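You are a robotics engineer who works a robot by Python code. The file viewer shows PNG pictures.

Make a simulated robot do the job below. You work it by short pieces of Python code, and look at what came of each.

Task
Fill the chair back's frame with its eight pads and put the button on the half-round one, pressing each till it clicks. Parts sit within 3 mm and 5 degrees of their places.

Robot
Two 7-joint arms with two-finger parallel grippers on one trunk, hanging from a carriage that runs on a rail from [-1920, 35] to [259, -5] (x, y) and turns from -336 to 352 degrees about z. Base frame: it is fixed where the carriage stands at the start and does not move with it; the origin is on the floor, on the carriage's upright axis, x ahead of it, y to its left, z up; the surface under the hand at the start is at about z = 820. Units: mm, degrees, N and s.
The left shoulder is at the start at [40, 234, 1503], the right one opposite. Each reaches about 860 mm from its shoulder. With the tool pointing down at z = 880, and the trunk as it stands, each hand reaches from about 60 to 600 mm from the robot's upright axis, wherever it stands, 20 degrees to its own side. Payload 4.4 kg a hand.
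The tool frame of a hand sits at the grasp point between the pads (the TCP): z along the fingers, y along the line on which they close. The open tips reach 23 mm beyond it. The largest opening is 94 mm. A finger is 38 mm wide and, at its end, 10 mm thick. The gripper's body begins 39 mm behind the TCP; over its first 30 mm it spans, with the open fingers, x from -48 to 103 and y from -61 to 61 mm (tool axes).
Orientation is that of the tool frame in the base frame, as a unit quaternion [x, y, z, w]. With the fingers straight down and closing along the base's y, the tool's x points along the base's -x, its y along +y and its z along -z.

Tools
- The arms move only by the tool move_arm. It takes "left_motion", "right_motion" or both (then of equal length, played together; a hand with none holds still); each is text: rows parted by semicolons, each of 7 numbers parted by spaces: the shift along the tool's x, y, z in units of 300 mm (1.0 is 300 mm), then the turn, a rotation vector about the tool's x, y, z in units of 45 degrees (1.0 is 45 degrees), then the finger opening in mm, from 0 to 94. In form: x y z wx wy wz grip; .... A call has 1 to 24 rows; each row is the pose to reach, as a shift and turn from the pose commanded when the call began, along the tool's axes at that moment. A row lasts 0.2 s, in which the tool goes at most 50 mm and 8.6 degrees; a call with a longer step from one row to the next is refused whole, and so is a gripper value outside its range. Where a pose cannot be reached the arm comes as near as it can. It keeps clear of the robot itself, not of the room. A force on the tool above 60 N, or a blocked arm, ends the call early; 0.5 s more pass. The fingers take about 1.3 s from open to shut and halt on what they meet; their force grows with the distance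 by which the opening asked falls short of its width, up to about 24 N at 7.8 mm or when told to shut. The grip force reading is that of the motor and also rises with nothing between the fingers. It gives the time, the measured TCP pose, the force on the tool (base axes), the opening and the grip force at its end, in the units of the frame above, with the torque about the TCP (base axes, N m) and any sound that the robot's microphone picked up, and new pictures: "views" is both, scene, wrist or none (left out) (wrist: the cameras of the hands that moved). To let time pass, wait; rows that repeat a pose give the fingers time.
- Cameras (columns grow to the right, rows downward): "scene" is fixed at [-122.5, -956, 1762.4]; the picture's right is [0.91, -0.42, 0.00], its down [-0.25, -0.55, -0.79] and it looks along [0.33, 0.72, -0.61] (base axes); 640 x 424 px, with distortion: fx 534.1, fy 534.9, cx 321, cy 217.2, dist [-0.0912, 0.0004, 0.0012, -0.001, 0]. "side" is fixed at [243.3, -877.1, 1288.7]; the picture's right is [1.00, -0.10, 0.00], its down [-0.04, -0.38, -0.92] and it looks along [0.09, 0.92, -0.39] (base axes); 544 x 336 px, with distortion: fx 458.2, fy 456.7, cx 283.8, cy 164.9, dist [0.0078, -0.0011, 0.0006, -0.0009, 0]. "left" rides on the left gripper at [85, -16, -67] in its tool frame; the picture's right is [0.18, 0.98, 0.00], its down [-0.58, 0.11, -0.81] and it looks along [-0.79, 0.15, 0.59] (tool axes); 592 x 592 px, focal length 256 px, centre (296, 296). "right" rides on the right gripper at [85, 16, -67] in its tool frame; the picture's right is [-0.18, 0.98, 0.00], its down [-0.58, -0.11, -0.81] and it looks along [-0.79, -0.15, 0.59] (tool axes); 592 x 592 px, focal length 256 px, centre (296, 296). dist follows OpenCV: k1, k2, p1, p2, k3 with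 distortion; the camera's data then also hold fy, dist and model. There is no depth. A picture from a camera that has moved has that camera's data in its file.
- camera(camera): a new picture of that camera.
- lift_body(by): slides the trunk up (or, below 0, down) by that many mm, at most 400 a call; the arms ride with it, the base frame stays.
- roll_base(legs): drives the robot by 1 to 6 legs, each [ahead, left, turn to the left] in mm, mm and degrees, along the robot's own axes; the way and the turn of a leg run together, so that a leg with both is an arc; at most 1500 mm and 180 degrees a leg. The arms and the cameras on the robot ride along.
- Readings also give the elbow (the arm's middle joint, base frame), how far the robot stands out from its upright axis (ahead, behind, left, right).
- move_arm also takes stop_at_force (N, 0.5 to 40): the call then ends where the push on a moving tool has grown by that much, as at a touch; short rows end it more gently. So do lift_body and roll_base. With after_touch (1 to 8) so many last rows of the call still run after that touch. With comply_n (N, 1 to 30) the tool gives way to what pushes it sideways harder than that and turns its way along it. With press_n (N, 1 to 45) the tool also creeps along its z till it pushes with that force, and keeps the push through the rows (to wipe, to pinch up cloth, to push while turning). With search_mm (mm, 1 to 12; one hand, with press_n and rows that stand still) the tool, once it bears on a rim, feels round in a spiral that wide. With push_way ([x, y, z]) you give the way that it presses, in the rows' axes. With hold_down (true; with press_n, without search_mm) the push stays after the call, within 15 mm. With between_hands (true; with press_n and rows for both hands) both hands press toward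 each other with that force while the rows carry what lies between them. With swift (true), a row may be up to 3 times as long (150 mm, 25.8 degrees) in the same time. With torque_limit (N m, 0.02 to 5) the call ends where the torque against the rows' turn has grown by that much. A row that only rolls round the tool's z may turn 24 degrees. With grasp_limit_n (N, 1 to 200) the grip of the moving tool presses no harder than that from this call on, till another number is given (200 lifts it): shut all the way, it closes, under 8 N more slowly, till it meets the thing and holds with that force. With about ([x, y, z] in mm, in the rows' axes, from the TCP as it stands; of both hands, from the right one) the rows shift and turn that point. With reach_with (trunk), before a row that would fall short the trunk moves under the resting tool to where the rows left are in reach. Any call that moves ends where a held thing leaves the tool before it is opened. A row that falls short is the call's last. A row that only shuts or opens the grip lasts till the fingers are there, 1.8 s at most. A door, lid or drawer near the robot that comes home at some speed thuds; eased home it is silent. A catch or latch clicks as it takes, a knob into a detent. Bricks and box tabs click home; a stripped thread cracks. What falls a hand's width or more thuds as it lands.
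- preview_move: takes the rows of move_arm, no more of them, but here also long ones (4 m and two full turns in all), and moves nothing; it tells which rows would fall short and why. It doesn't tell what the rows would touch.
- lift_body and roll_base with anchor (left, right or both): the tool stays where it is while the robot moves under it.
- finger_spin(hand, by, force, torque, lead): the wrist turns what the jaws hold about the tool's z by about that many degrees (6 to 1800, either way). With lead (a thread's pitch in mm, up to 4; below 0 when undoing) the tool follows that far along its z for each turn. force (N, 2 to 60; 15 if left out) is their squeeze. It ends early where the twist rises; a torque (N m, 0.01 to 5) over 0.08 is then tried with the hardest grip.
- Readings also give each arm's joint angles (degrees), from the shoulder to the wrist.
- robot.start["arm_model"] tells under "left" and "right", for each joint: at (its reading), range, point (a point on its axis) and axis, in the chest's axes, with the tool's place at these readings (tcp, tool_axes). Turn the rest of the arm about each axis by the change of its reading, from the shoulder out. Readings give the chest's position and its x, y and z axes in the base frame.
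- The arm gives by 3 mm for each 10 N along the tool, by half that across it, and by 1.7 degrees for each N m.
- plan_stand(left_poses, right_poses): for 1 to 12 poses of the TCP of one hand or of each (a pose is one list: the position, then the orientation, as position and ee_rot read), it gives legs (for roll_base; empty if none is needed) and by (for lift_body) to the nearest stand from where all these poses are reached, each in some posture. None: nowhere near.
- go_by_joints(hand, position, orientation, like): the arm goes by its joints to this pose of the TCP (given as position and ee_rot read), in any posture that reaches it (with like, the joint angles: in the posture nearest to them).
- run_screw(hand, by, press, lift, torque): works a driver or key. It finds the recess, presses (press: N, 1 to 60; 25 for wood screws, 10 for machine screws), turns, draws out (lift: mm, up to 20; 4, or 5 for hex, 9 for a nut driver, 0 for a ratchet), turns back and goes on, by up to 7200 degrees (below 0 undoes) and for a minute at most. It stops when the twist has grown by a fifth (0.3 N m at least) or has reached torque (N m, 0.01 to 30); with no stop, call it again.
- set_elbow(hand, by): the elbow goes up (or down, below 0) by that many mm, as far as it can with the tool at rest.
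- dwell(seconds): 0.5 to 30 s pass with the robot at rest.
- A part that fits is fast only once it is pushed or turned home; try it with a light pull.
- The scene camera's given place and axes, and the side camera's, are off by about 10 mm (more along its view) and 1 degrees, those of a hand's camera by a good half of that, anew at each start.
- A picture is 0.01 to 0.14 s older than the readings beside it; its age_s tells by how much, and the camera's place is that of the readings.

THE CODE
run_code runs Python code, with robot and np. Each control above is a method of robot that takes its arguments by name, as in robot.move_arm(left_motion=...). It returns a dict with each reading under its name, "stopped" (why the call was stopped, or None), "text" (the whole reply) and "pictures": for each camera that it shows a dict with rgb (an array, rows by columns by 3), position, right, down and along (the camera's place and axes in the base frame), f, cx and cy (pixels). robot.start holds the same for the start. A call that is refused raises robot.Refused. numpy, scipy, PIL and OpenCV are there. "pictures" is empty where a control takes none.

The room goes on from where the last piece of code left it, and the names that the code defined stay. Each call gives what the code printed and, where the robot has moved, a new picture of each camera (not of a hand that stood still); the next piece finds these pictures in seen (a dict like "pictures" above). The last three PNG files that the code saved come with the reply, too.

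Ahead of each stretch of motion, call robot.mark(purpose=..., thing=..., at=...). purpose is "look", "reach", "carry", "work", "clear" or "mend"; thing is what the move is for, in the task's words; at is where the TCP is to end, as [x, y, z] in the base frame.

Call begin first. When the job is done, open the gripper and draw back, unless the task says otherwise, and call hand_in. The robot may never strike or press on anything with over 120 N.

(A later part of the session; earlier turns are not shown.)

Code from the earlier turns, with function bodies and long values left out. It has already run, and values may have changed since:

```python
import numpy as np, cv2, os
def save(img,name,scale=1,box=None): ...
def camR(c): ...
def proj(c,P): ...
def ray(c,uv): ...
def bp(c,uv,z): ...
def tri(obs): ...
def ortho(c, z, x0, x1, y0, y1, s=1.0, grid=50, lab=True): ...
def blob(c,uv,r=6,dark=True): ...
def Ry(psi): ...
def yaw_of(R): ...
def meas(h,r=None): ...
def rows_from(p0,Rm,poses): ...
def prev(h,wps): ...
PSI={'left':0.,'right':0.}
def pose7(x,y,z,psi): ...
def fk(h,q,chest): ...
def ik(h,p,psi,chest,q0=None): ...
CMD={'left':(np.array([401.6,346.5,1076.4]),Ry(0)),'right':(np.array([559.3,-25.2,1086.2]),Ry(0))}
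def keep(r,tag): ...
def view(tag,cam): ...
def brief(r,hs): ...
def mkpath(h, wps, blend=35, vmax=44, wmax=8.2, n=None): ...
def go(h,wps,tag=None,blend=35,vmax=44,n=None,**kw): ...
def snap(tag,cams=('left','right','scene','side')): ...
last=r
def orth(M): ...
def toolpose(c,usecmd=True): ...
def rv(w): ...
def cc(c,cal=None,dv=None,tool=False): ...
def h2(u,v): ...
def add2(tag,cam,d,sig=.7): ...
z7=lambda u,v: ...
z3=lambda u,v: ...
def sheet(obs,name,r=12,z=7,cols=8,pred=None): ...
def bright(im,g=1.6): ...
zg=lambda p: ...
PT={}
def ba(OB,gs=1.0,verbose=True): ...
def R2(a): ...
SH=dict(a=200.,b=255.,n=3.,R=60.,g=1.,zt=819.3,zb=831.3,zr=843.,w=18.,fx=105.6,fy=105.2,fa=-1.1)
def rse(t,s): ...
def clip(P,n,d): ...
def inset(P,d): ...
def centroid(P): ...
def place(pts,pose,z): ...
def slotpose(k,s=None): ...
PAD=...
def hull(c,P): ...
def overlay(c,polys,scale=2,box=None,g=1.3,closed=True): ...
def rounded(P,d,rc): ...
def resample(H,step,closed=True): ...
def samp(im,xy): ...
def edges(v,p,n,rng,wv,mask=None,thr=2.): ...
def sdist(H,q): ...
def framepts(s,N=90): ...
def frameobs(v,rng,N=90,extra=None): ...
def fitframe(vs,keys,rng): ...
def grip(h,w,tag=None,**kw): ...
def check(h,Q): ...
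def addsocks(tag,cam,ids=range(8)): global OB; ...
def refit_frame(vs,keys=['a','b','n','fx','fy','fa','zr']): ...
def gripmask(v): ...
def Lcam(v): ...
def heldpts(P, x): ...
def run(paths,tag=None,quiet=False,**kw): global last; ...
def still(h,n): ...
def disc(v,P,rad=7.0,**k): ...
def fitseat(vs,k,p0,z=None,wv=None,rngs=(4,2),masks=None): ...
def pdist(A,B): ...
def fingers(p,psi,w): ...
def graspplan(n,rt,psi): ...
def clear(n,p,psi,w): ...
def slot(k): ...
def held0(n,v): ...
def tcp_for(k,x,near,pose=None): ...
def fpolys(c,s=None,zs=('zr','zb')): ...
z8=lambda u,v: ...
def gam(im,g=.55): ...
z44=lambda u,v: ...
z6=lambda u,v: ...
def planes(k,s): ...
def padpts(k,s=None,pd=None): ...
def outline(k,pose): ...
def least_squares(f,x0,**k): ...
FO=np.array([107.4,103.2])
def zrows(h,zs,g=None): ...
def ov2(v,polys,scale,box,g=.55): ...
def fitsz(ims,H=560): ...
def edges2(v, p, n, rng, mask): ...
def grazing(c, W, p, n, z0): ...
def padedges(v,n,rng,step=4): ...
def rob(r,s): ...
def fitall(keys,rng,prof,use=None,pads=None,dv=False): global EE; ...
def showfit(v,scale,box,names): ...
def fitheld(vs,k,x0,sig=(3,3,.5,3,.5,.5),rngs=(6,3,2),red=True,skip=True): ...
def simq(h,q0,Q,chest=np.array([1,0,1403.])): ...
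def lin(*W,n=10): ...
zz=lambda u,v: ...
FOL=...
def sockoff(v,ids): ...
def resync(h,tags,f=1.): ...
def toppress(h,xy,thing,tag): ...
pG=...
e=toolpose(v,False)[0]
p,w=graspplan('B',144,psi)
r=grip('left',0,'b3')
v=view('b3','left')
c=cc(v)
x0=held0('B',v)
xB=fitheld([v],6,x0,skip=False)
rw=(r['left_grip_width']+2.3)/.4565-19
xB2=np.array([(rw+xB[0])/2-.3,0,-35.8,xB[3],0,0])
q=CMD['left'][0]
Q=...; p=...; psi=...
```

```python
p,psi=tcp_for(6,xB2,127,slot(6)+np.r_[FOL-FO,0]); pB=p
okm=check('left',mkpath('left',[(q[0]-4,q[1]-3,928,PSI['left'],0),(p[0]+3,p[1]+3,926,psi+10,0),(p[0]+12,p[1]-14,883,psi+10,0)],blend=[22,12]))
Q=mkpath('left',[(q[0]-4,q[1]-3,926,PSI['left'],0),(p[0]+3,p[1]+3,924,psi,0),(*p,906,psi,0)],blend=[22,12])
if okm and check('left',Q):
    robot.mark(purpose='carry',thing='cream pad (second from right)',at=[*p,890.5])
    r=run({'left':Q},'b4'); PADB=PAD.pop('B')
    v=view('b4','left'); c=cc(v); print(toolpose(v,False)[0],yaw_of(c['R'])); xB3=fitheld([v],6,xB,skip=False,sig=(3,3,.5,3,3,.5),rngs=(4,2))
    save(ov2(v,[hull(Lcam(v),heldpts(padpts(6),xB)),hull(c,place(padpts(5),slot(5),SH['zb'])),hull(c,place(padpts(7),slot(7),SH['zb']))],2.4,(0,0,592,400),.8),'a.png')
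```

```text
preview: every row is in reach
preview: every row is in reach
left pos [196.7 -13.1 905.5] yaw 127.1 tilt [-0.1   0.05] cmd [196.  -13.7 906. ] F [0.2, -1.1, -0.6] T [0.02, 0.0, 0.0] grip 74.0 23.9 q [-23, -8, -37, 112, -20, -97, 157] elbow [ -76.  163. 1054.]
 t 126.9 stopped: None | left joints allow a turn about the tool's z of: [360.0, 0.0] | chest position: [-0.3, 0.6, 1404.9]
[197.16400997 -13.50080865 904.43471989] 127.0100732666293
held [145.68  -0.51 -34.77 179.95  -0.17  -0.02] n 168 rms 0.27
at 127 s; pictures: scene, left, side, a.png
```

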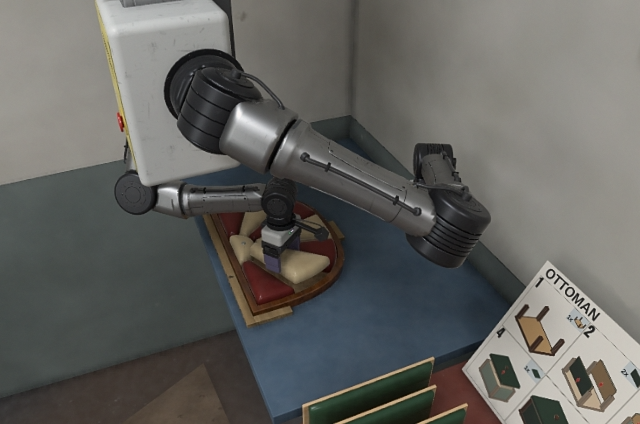

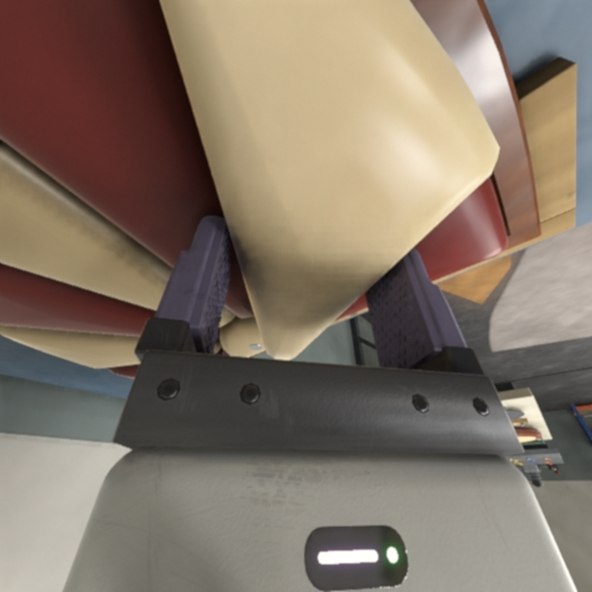

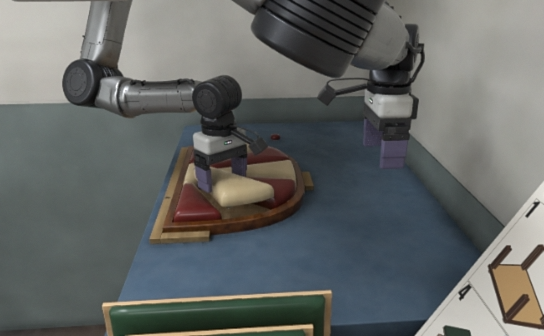

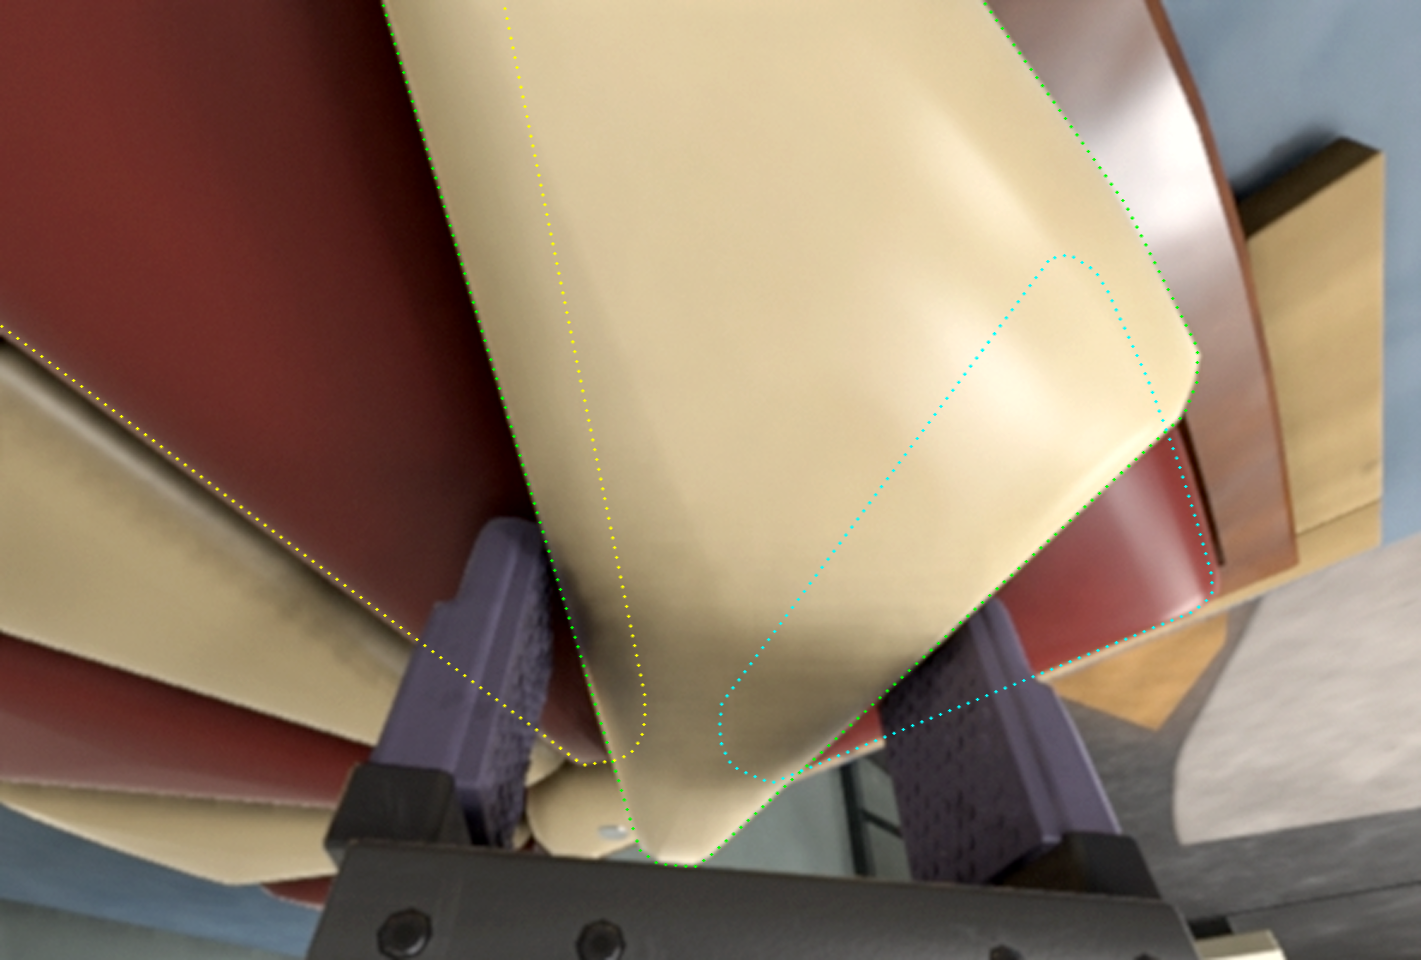

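```python
print('block corner seen',bp(c,np.array([1383,153])/2.4-.3,PT['sb1'][2]).round(1),PT['sb1'].round(1),c['P'].round(1))
resync('left',['b4'],.6)
PSI['left']-=0.2; CMD['left']=(CMD['left'][0],Ry(PSI['left']))
p=pB
r=run({'left':np.array([[*p,z,psi,0] for z in (902,898,894,891.5,890.3)])},'b6',stop_at_force=4)
v=view('b6','left'); e=toolpose(v,False)[0]; print(e,p)
if np.linalg.norm(e-[*p,890.3])<1.8:
    r=grip('left',82,'b7')
    snap('b7b',('scene','side'))
    save(np.vstack([ov2(view('b7b',k),[hull(cc(view('b7b',k)),place(padpts(6),slot(6),SH['zb']))],7,b,.8) for k,b in (('scene',(195,230,355,315)),('side',(160,155,320,230)))]),'b.png')
```

```text
block corner seen [ 172.4 -136.7  833.1] [ 173.  -138.5  833.1] [197.2 -13.5 904.4]
resync [ 1.1  0.2 -1.6]
left pos [194.9 -14.2 889.2] yaw 127.5 tilt [-0.1   0.05] cmd [196.  -13.7 890.3] F [-0.5, -0.1, -0.4] T [0.06, 0.02, -0.01] grip 74.0 24.3 q [-23, -8, -36, 109, -20, -95, 158] elbow [ -81.  163. 1057.]
 t 128.2 stopped: None | left joints allow a turn about the tool's z of: [360.0, 0.0] | chest position: [-0.3, 0.6, 1404.9]
[195.01139689 -13.89454472 889.66677414] [196.02372352 -13.6665482 ]
left pos [195.  -14.1 889.3] yaw 127.5 tilt [-0.1   0.05] cmd [196.  -13.7 890.3] F [0.0, -0.9, -0.6] T [0.02, 0.0, -0.05] grip 82.5 0.0 q [-23, -8, -36, 109, -20, -95, 158] elbow [ -81.  163. 1057.]
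 t 129.0 stopped: None | left joints allow a turn about the tool's z of: [360.0, 0.0] | chest position: [-0.3, 0.6, 1404.9]
at 129 s; pictures: scene, left, side, b.png
```

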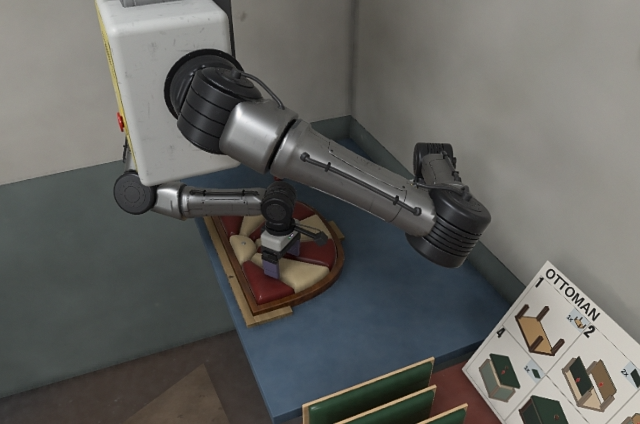

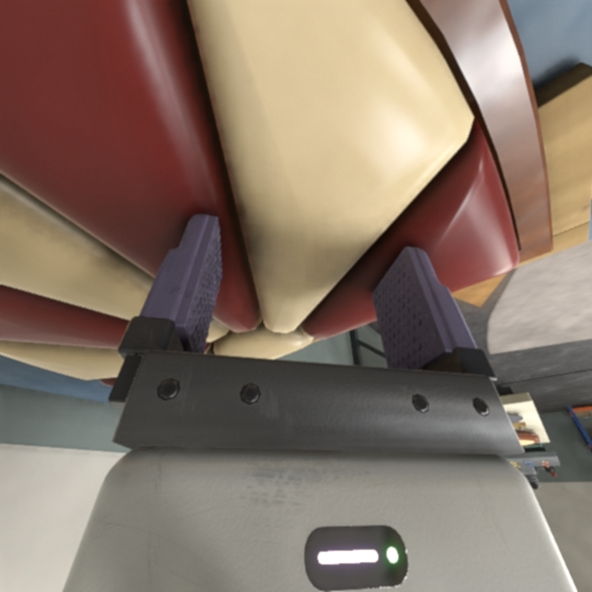

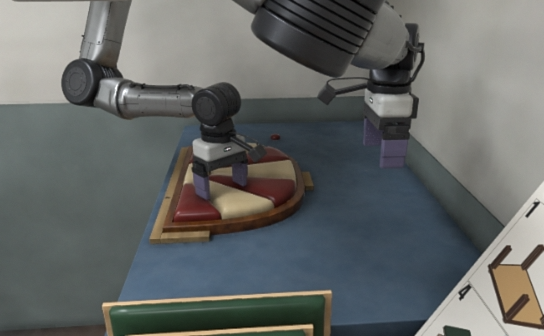

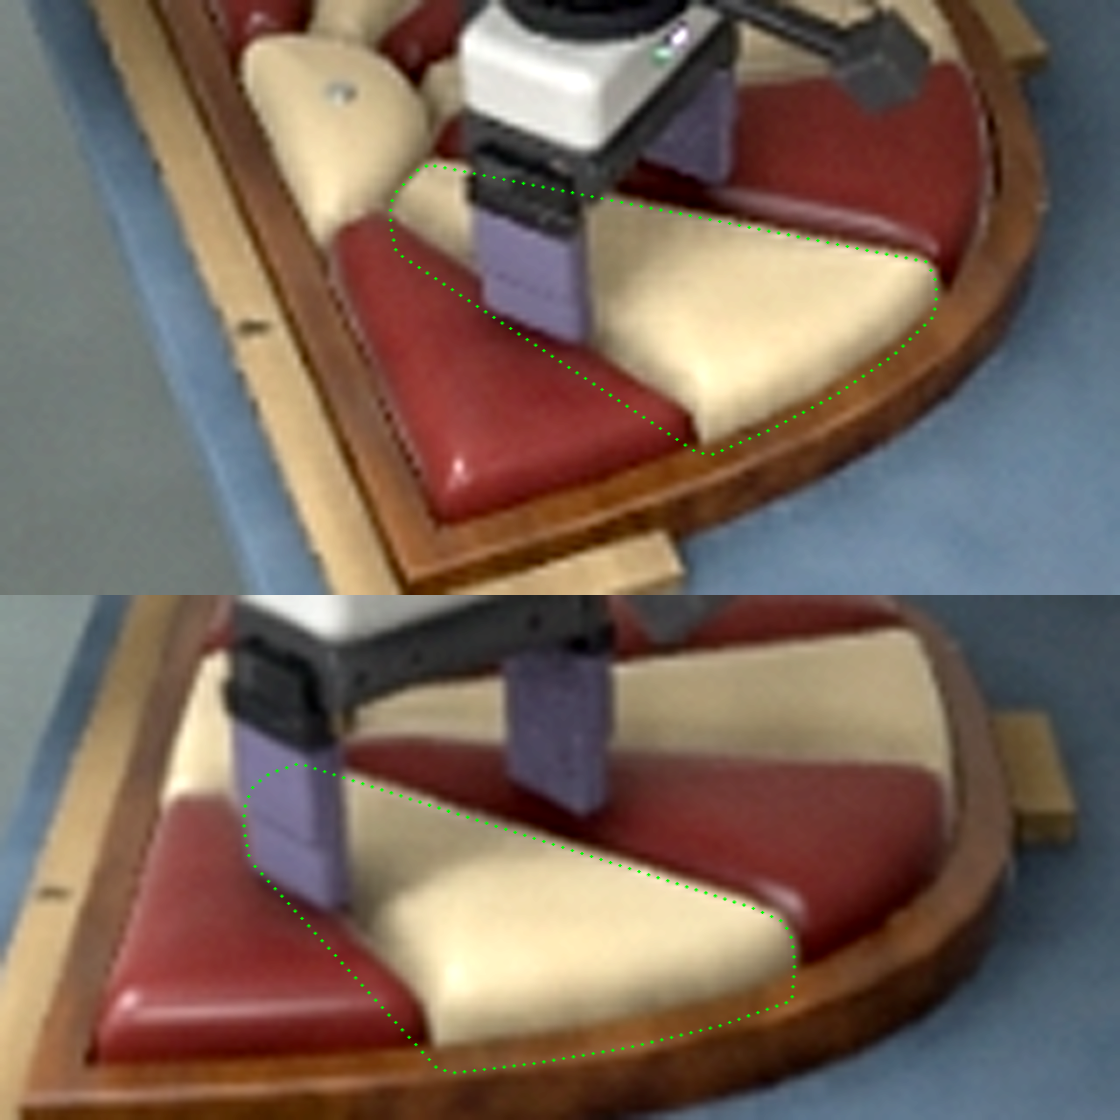

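```python
resync('left',['b6','b7'],.6)
r=toppress('left',PT['s6'][:2]-3*R2(-52.6)[:,0],'cream pad (second from right)','b8')
tiles=[]
for t,k,rad in (('s','left',32),('r4','left',40),('r2','right',10),('s','side',10),('c4','left',16),('c5','left',16),('e7','right',18),('e8','right',18)):
    v=view(t,k); uv=proj(cc(v),PT['btn']); z=170/rad
    im=cv2.warpAffine(gam(v['rgb'],.6),np.array([[z,0,(rad-uv[0])*z],[0,z,(rad-uv[1])*z]]),(340,340),flags=cv2.INTER_CUBIC); tiles.append(im)
save(np.vstack([np.hstack(tiles[:4]),np.hstack(tiles[4:])]),'a.png'); print(PT['btn'])
```

```text
resync [-1.  -0.2 -0.6]
left pos [207.2 -23.4 895.5] yaw 127.5 tilt [-0.1   0.05] cmd [206.7 -22.7 895.5] F [-0.8, 0.0, -0.3] T [-0.02, -0.01, 0.0] grip 0.0 18.3 q [-20, -8, -38, 108, -19, -97, 160] elbow [ -61.  160. 1049.]
 t 130.2 stopped: None | left joints allow a turn about the tool's z of: [360.0, 0.0] | chest position: [-0.3, 0.6, 1404.9]
left pos [206.7 -22.  888.8] yaw 127.5 tilt [0.05 0.1 ] cmd [206.7 -22.7 883.5] F [-0.5, 2.0, 10.6] T [0.02, 0.0, 0.0] grip 0.0 18.9 q [-20, -8, -38, 107, -19, -95, 160] elbow [ -64.  160. 1049.]
 t 131.3 stopped: None | left joints allow a turn about the tool's z of: [360.0, 0.0] | chest position: [-0.0, 0.9, 1405.2] | heard: snap
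[340.53249767 417.08288532 825.11602465]
at 131 s; pictures: scene, left, side, a.png
```

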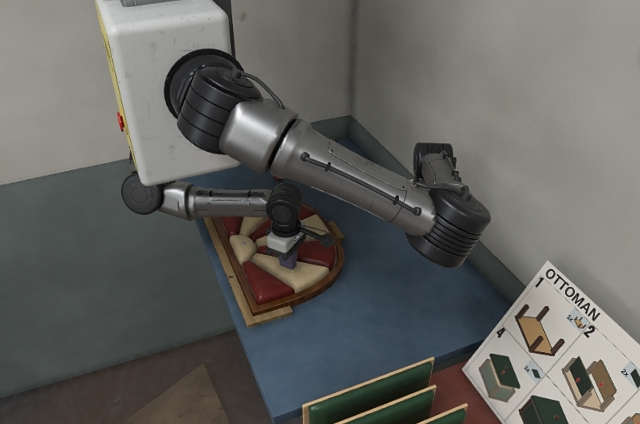

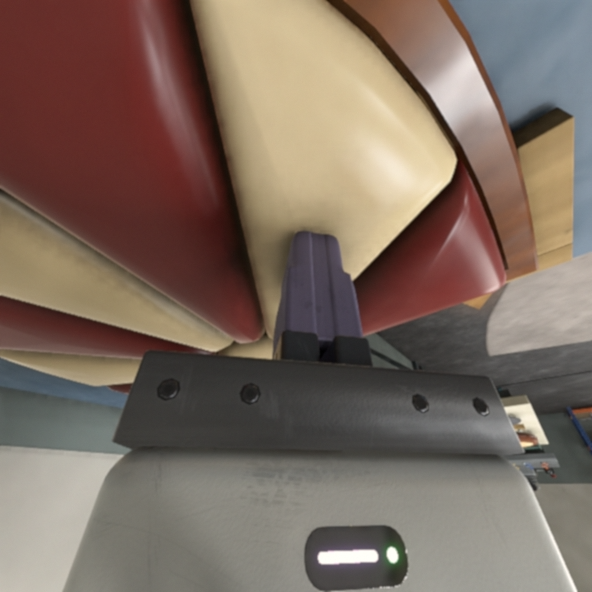

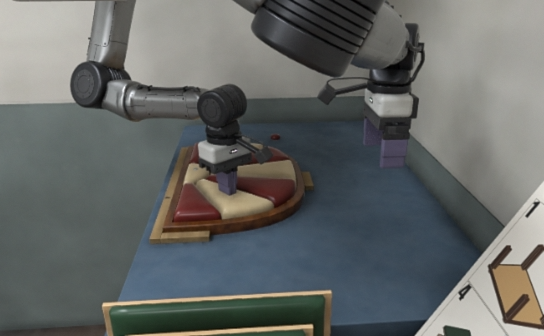

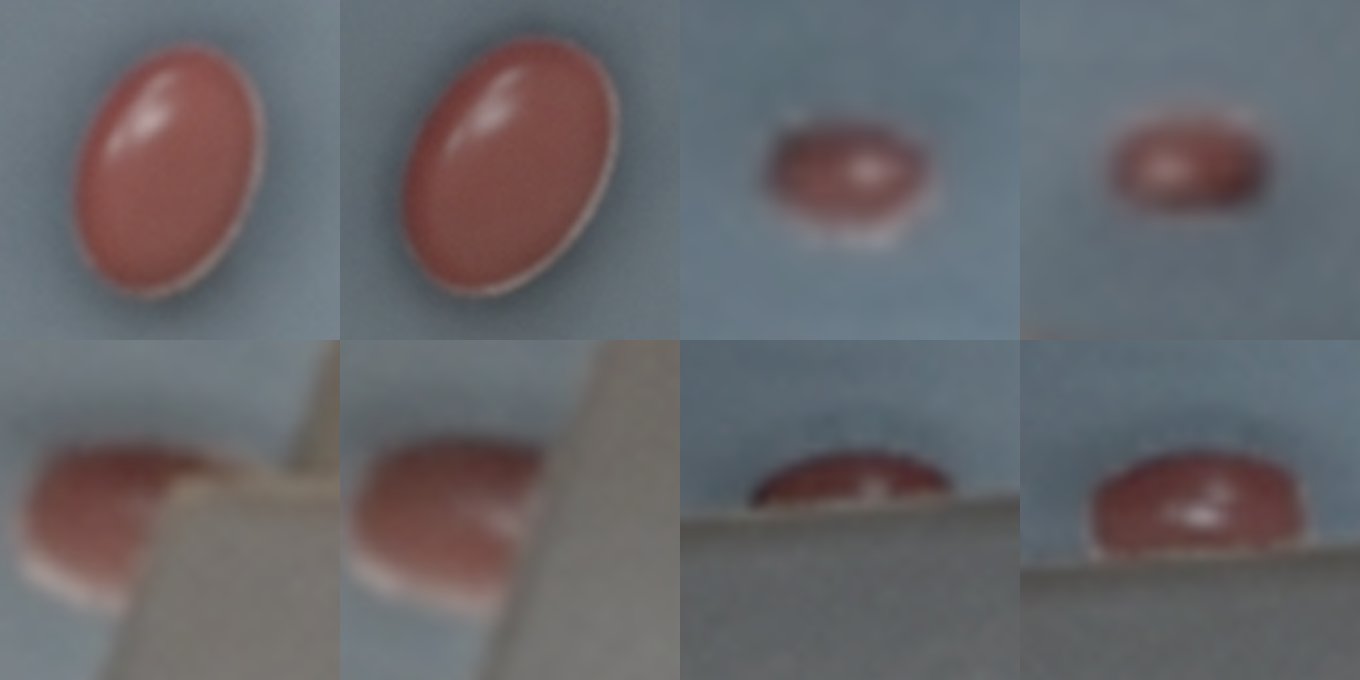

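```python
q=CMD['left'][0]; pb=PT['btn'][:2]
for ps in (50,70,90,105):
    Q=mkpath('left',[(q[0]+2,q[1]+4,925,PSI['left']-2,10),(pb[0]-3,pb[1]-12,925,ps,50),(*pb,878,ps,50)],blend=[22,25])
    o=simq('left',last['left_joint angles'],np.vstack([Q,lin((*pb,878,ps,0),(*pb,844,ps,0),(*pb,915,ps,0),(131.6,103,915,ps,0),(131.6,103,890,ps,0))]))
    print(ps,len(Q),o[len(Q)-1].round(),o[-1].round(),o[:,8].max().round())
```

```text
50 13 [  -7.   45.  -16.   99.   41.  -78.   68.   36.  494. 1131.] [ -24.   21.  -45.  124.   -3.  -93.   99.  -81.  351. 1067.] 508.0
70 13 [  -9.   40.  -10.   99.   37.  -82.   83.   26.  471. 1111.] [ -27.   17.  -40.  124.   -5.  -92.  113. -105.  328. 1070.] 483.0
90 13 [ -10.   34.   -4.   99.   33.  -85.   98.   19.  444. 1092.] [ -31.   13.  -35.  124.   -8.  -92.  126. -129.  299. 1074.] 455.0
105 13 [ -10.   30.    1.   99.   30.  -88.  109.   16.  422. 1079.] [ -34.    9.  -31.  124.  -11.  -91.  136. -145.  275. 1079.] 432.0
at 131 s; pictures: none, as the robot has not moved
```

```python
ps=88
Q=mkpath('left',[(q[0]+2,q[1]+4,925,PSI['left']-2,10),(pb[0]-3,pb[1]-12,922,ps,48),(*pb,872,ps,48)],blend=[22,25])
if check('left',np.vstack([Q,[*pb,842,ps,48]])):
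    robot.mark(purpose='reach',thing='button',at=[*pb,844.3])
    r=run({'left':Q},'k1')
    v=view('k1','left'); print(toolpose(v,False)[0])
    def btnpts(x):
        t=np.linspace(0,2*np.pi,33)[:-1]; R,H=x[3],x[4]
        return np.vstack([np.c_[x[0]+R*f*np.cos(t),x[1]+R*f*np.sin(t),0*t+x[2]+H*g] for f,g in((.97,0),(1,.45),(.85,.75),(.5,.94),(.1,1))])
    x=np.array([*pb,820.7,14.5,11.])
    for rng in (6,3):
        E=[(cc(w),edges2(w,*resample(hull(cc(w),btnpts(x)),2),rng,gripmask(w))[0]) for w in (v,)]
        s=least_squares(lambda y:np.r_[np.concatenate([sdist(hull(c,btnpts(np.r_[y[:2],820.7,y[2:]])),q_) for c,q_ in E]),(y[3]-11)],x[[0,1,3,4]],loss='soft_l1'); x[[0,1,3,4]]=s.x
    print(x.round(1),s.fun.std()); BT=x
    uv=proj(cc(v),x[:3]).round().astype(int)
    save(ov2(v,[hull(cc(v),btnpts(x))],7,(uv[0]-60,uv[1]-50,uv[0]+60,uv[1]+60)),'a.png')
```

```text
preview: every row is in reach
left pos [340.3 416.1 872.2] yaw 88.1 tilt [-0.16 -0.16] cmd [340.5 417.1 872. ] F [0.7, 0.2, -0.1] T [0.0, -0.02, 0.0] grip 48.8 0.0 q [-10, 32, -2, 97, 31, -86, 93] elbow [  17.  432. 1085.]
 t 134.5 stopped: None | left joints allow a turn about the tool's z of: [300.0, -130.0] | chest position: [-0.3, 0.6, 1405.2]
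[340.40697355 417.06953453 871.69373225]
[341.3 416.2 820.7  14.2  13.9] 0.6038057048323131
at 135 s; pictures: scene, left, side, a.png
```

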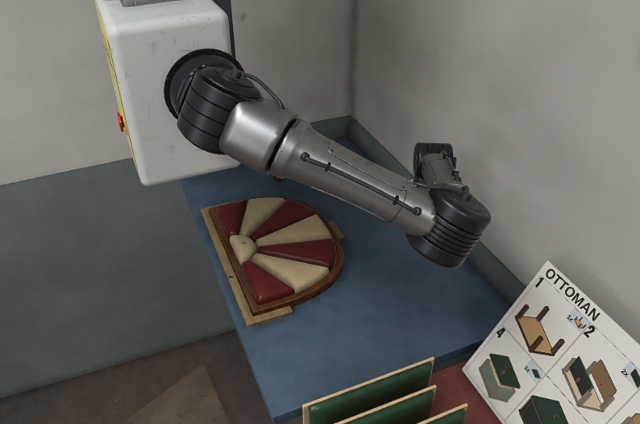

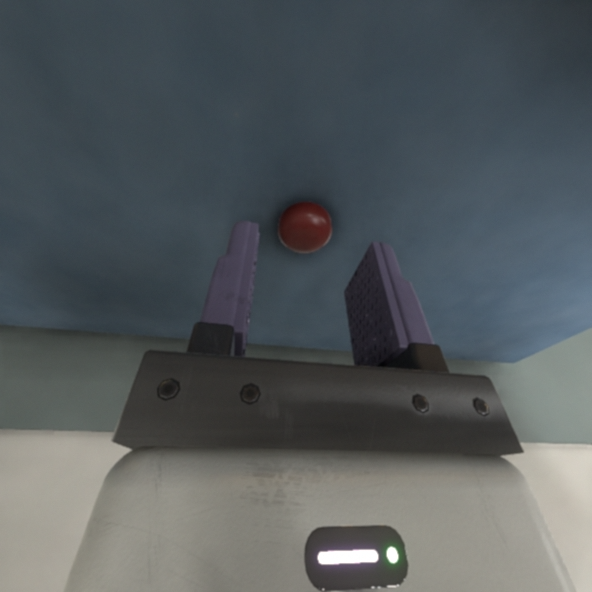

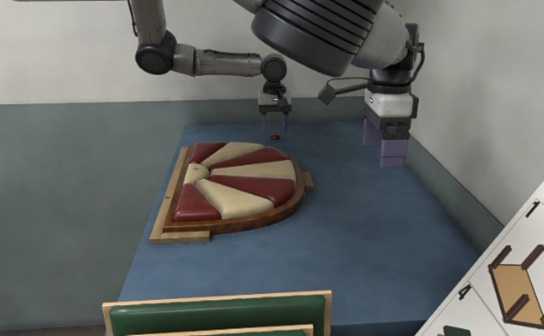

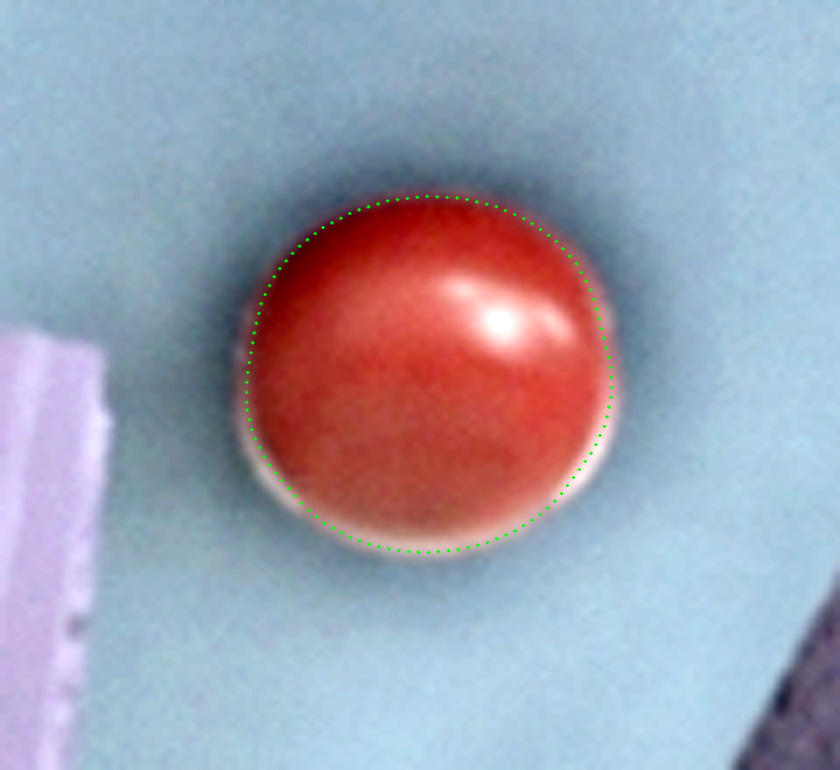

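```python
pb=np.array([341.1,416.7])
r=run({'left':np.array([[*pb,z,ps,48] for z in (867,862,857,852,848,846,844.6)])},'k2',stop_at_force=4)
if r['stopped']: r=run(zrows('left',(CMD['left'][0][2]+.8,)))
r=grip('left',0,'k3'); v=view('k3','left'); print(toolpose(v,False)[0])
def btnpts(x):
    t=np.linspace(0,2*np.pi,33)[:-1]; R,H=x[3],x[4]
    return np.vstack([np.c_[x[0]+R*f*np.cos(t),x[1]+R*f*np.sin(t),0*t+x[2]+H*g] for f,g in((1,0),(1,.4),(.93,.62),(.75,.83),(.45,.96),(.1,1))])
def fitbtn(v,c,x0):
    x=np.array(x0,float)
    for rng in (5,3):
        q_=edges(v,*resample(hull(c,btnpts(x)),2),rng,None,gripmask(v),3)[0]
        s=least_squares(lambda y:np.r_[sdist(hull(c,btnpts(np.r_[y[:2],x0[2],x0[3],y[2]])),q_),(y[2]-x0[4])],x[[0,1,4]],loss='soft_l1'); x[[0,1,4]]=s.x
    print('button',x.round(2),len(q_),s.fun.std().round(2)); return x
zb_=820.7-cc(v)['P'][2]
xk=fitbtn(v,Lcam(v),[0,0,zb_,15,12]); xk2=fitbtn(view('k2','left'),Lcam(v),[0,0,zb_,15,12])
save(np.hstack([ov2(view(t,'left'),[hull(Lcam(v),btnpts(x_))],6,(250,210,375,330)) for t,x_ in(('k2',xk2),('k3',xk))]),'a.png')
```

```text
left pos [338.5 416.2 845.9] yaw 88.1 tilt [-0.16 -0.16] cmd [341.1 416.7 844.6] F [-0.4, 0.5, -0.2] T [-0.01, -0.02, -0.01] grip 48.8 0.0 q [-9, 30, -3, 93, 30, -82, 92] elbow [  19.  424. 1078.]
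 t 136.2 stopped: None | left joints allow a turn about the tool's z of: [300.0, -130.0] | chest position: [-0.3, 0.5, 1405.2]
left pos [338.5 416.6 845.7] yaw 88.1 tilt [-0.16 -0.16] cmd [341.1 416.7 844.6] F [-0.1, -0.8, -0.2] T [0.02, -0.02, -0.01] grip 27.6 23.5 q [-9, 30, -3, 93, 30, -82, 92] elbow [  19.  424. 1078.]
 t 137.3 stopped: None | left joints allow a turn about the tool's z of: [300.0, -130.0] | chest position: [-0.3, 0.6, 1405.2]
[338.68958533 416.79334475 845.06704878]
button [  1.99   0.27 -24.37  15.    12.94] 42 0.49
button [  1.7   -0.76 -24.37  15.    12.43] 90 0.9
at 137 s; pictures: scene, left, side, a.png
```

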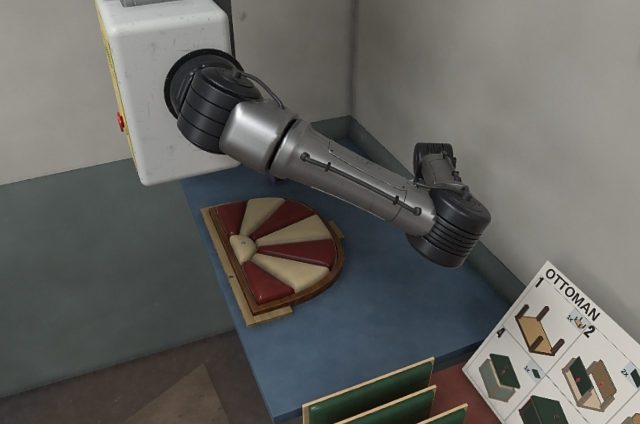

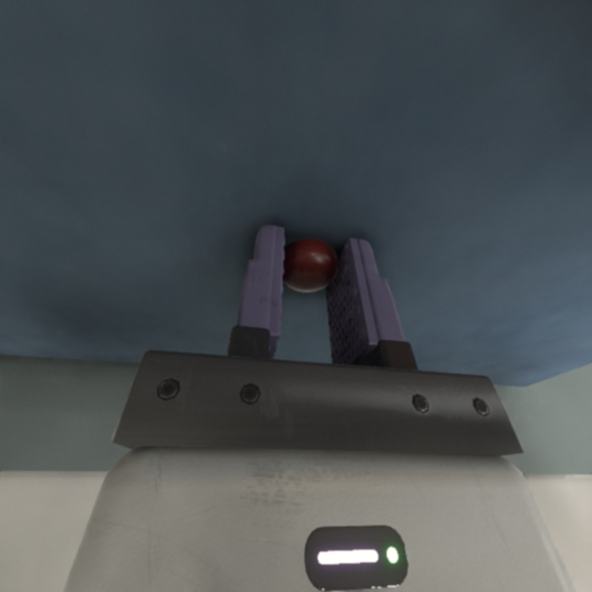

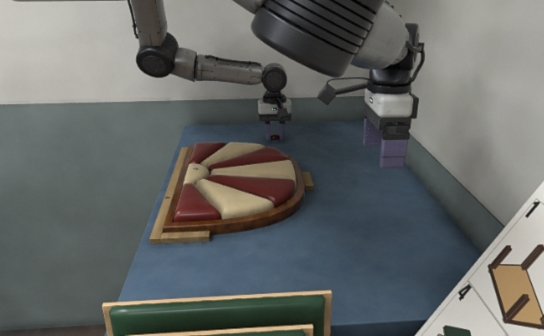

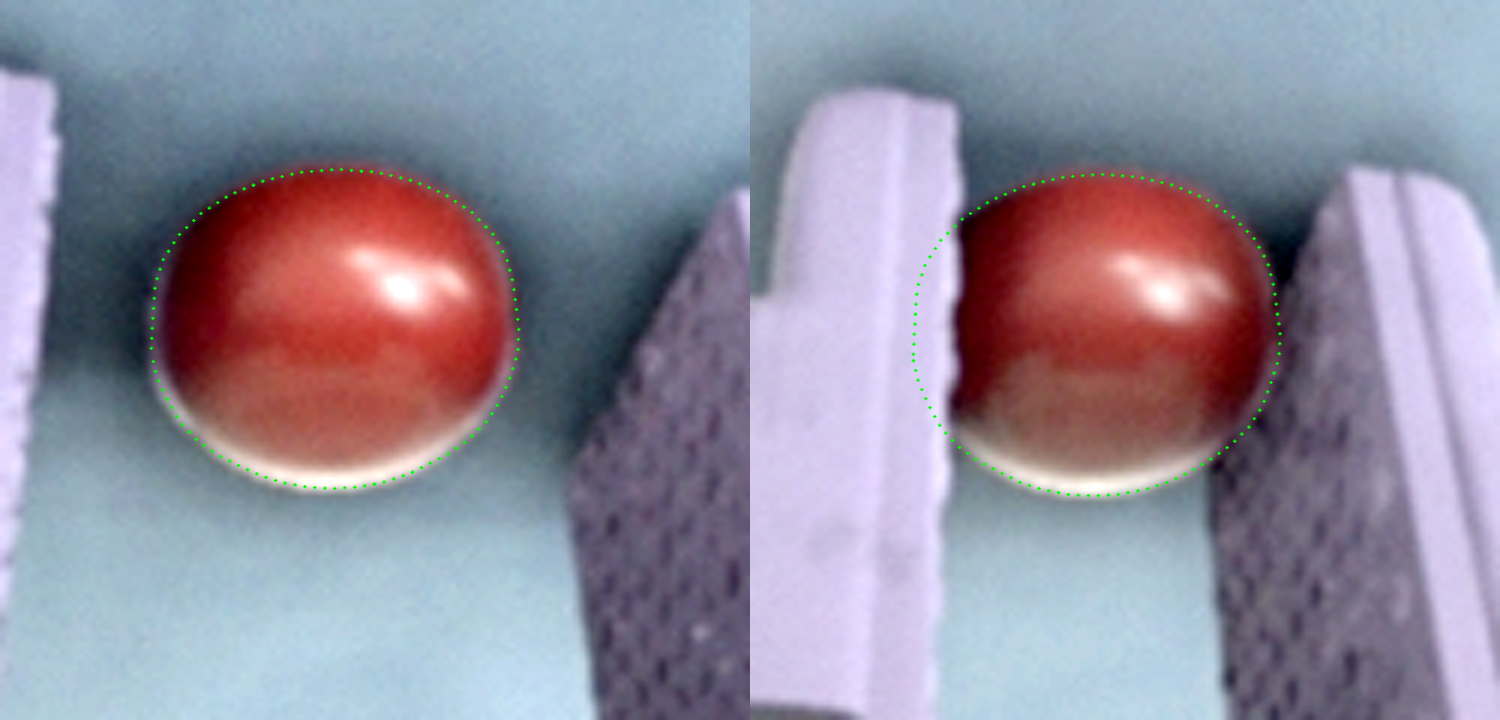

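```python
resync('left',['k1','k2','k3'],.6)
tg=PT['s0'][:2]-R2(ps)@[1.5,0]; q=CMD['left'][0]
Q=mkpath('left',[(q[0]-3,q[1]-4,922,ps,0),(*tg,922,ps,0)],blend=35)
if check('left',np.vstack([Q,[*tg,886,ps,0]])):
    robot.mark(purpose='carry',thing='button',at=[*tg,891])
    r=run({'left':Q},'k4'); snap('k4b',('left','scene','side')); v=view('k4b','left'); c=cc(v); print(toolpose(v,False)[0],c['P'])
    xk4=fitbtn(v,Lcam(v),xk)
    o=disc(v,np.r_[PT['s0'][:2],867.6],6.0,rng=6); print(o)
    if o: print('socket',bp(c,o[0],867.6).round(1))
    save(ov2(v,[hull(Lcam(v),btnpts(xk))],5,(220,130,400,330),.8),'a.png')
```

```text
resync [-1.7 -0.1  0.3]
preview: every row is in reach
left pos [132.7 100.5 922.5] yaw 88.1 tilt [-0.16 -0.16] cmd [131.6 101.5 922. ] F [0.7, -0.1, -0.5] T [-0.04, -0.01, -0.01] grip 27.6 23.8 q [-32, 11, -34, 129, -10, -96, 122] elbow [-139.  287. 1081.]
 t 140.0 stopped: None | left joints allow a turn about the tool's z of: [360.0, -50.0] | chest position: [-0.1, -0.6, 1404.7]
[132.06530297 100.69621497 921.97537845] [131.9051497  100.96090671 921.98358563]
button [  2.19  -0.03 -24.37  15.    10.6 ] 41 0.93
(array([304.28372154, 223.44460688]), array([-1.16037873, -0.7638942 ,  0.09120873]), np.float64(1.0))
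socket [132.4 102.6 867.6]
at 140 s; pictures: scene, left, side, a.png
```

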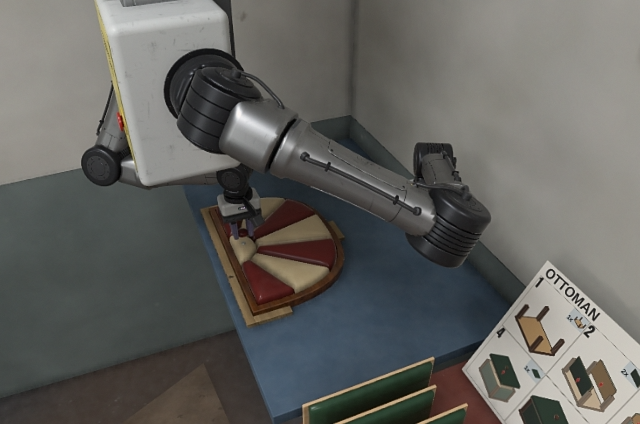

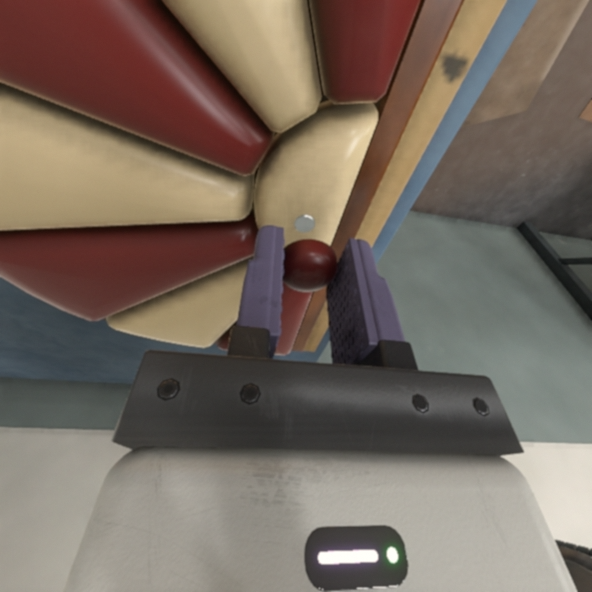

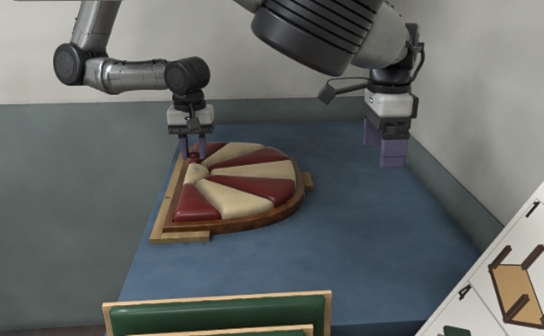

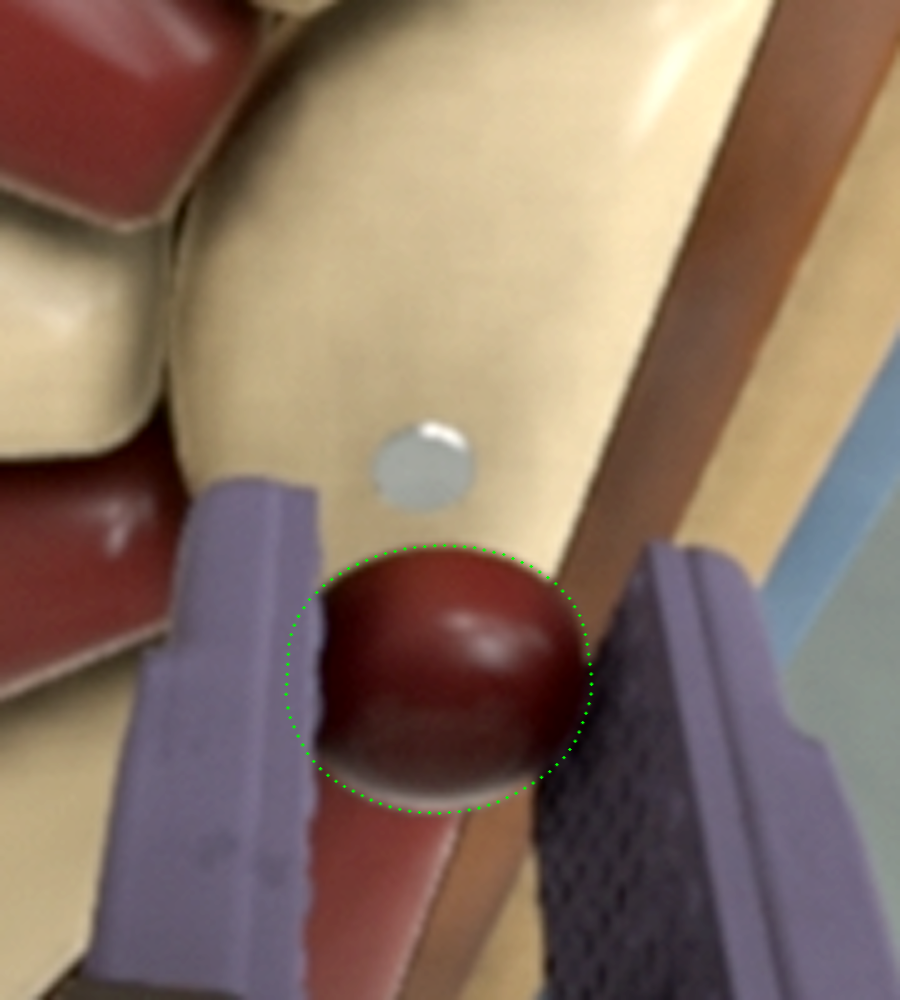

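```python
r=run({'left':np.array([[132.0,101.2,z,ps,0] for z in (917,912,907,902,898,895,892,889,886)])},'k5',stop_at_force=6)
print(toolpose(view('k5','left'),False)[0])
```

```text
left pos [132.9 101.1 892. ] yaw 88.1 tilt [-0.24 -0.08] cmd [132.  101.2 892. ] F [-0.8, 1.4, -0.2] T [0.09, 0.03, -0.01] grip 27.6 24.1 q [-32, 10, -34, 124, -10, -92, 121] elbow [-138.  285. 1077.]
 t 142.3 stopped: stopped in row 9 (left hand): the force on the tool changed by as much as was asked; the commanded pose now lies on the row's line, as far along as the tool got | left joints allow a turn about the tool's z of: [360.0, -50.0] | chest position: [-0.2, -0.4, 1404.6] | heard: snap, pop | stopped in row 9 (left hand): the force on the tool changed by as much as was asked; the commanded pose now lies on the row's line, as far along as the tool got
[132.23312361 101.36760572 893.12101979]
at 142 s; pictures: scene, left, side
```

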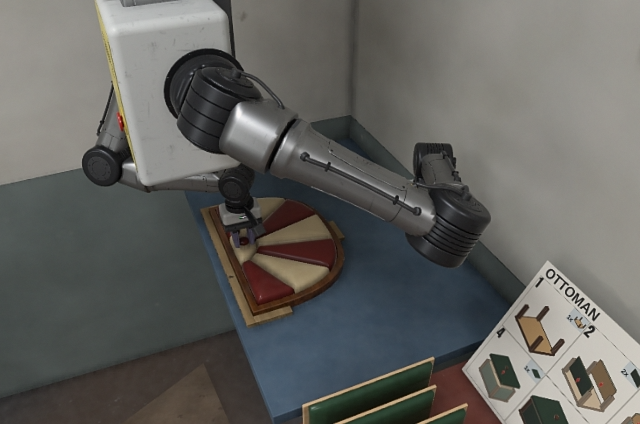

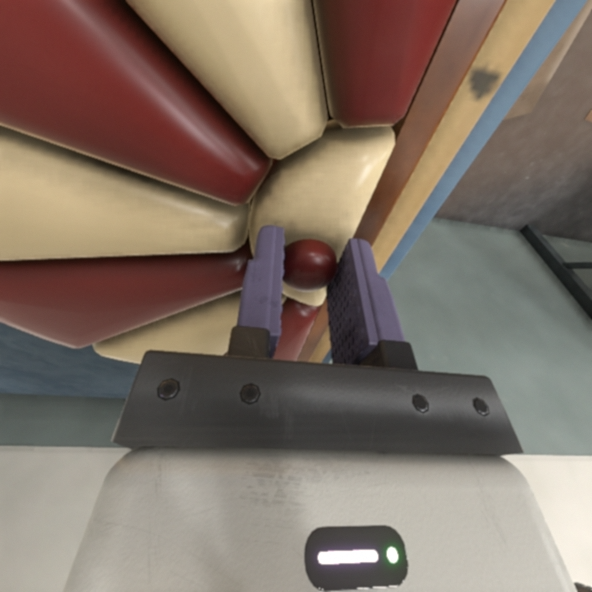

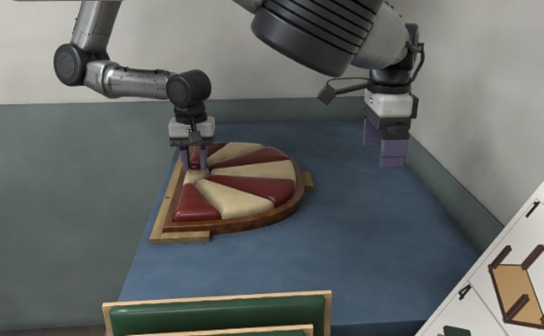

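```python
robot.mark(purpose='mend',thing='button',at=[132.0,101.2,891])
r=run(zrows('left',(895,900,906,912)),'k6'); snap('k6b',('left','side'))
v=view('k6b','left'); c=cc(v); print(toolpose(v,False)[0],c['P'])
xk6=fitbtn(v,Lcam(v),xk)
H0=lambda w: hull(cc(w),place(padpts(0),np.r_[107.0,103.0,-1.25],SH['zb']))
save(np.hstack([ov2(w,[hull(Lcam(w),btnpts(xk)),H0(w),hull(cc(w),btnpts([132.2,102.7,867.6,6,.01]))],2.8,(230,80,410,330),.8) for w in (view('k4b','left'),view('k5','left'),v)]),'a.png')
```

```text
left pos [132.1 101.2 912.9] yaw 88.1 tilt [-0.16 -0.16] cmd [132.  101.2 912. ] F [0.7, -0.4, -1.0] T [0.01, 0.0, -0.03] grip 27.6 24.3 q [-33, 10, -34, 128, -10, -95, 121] elbow [-138.  282. 1078.]
 t 143.6 stopped: None | left joints allow a turn about the tool's z of: [360.0, -50.0] | chest position: [-0.1, -0.6, 1404.6]
[131.80493122 101.77498476 912.56076714] [131.86995415 101.58332317 912.37384476]
button [  2.05   0.19 -24.37  15.    10.63] 43 0.41
at 144 s; pictures: scene, left, side, a.png
```

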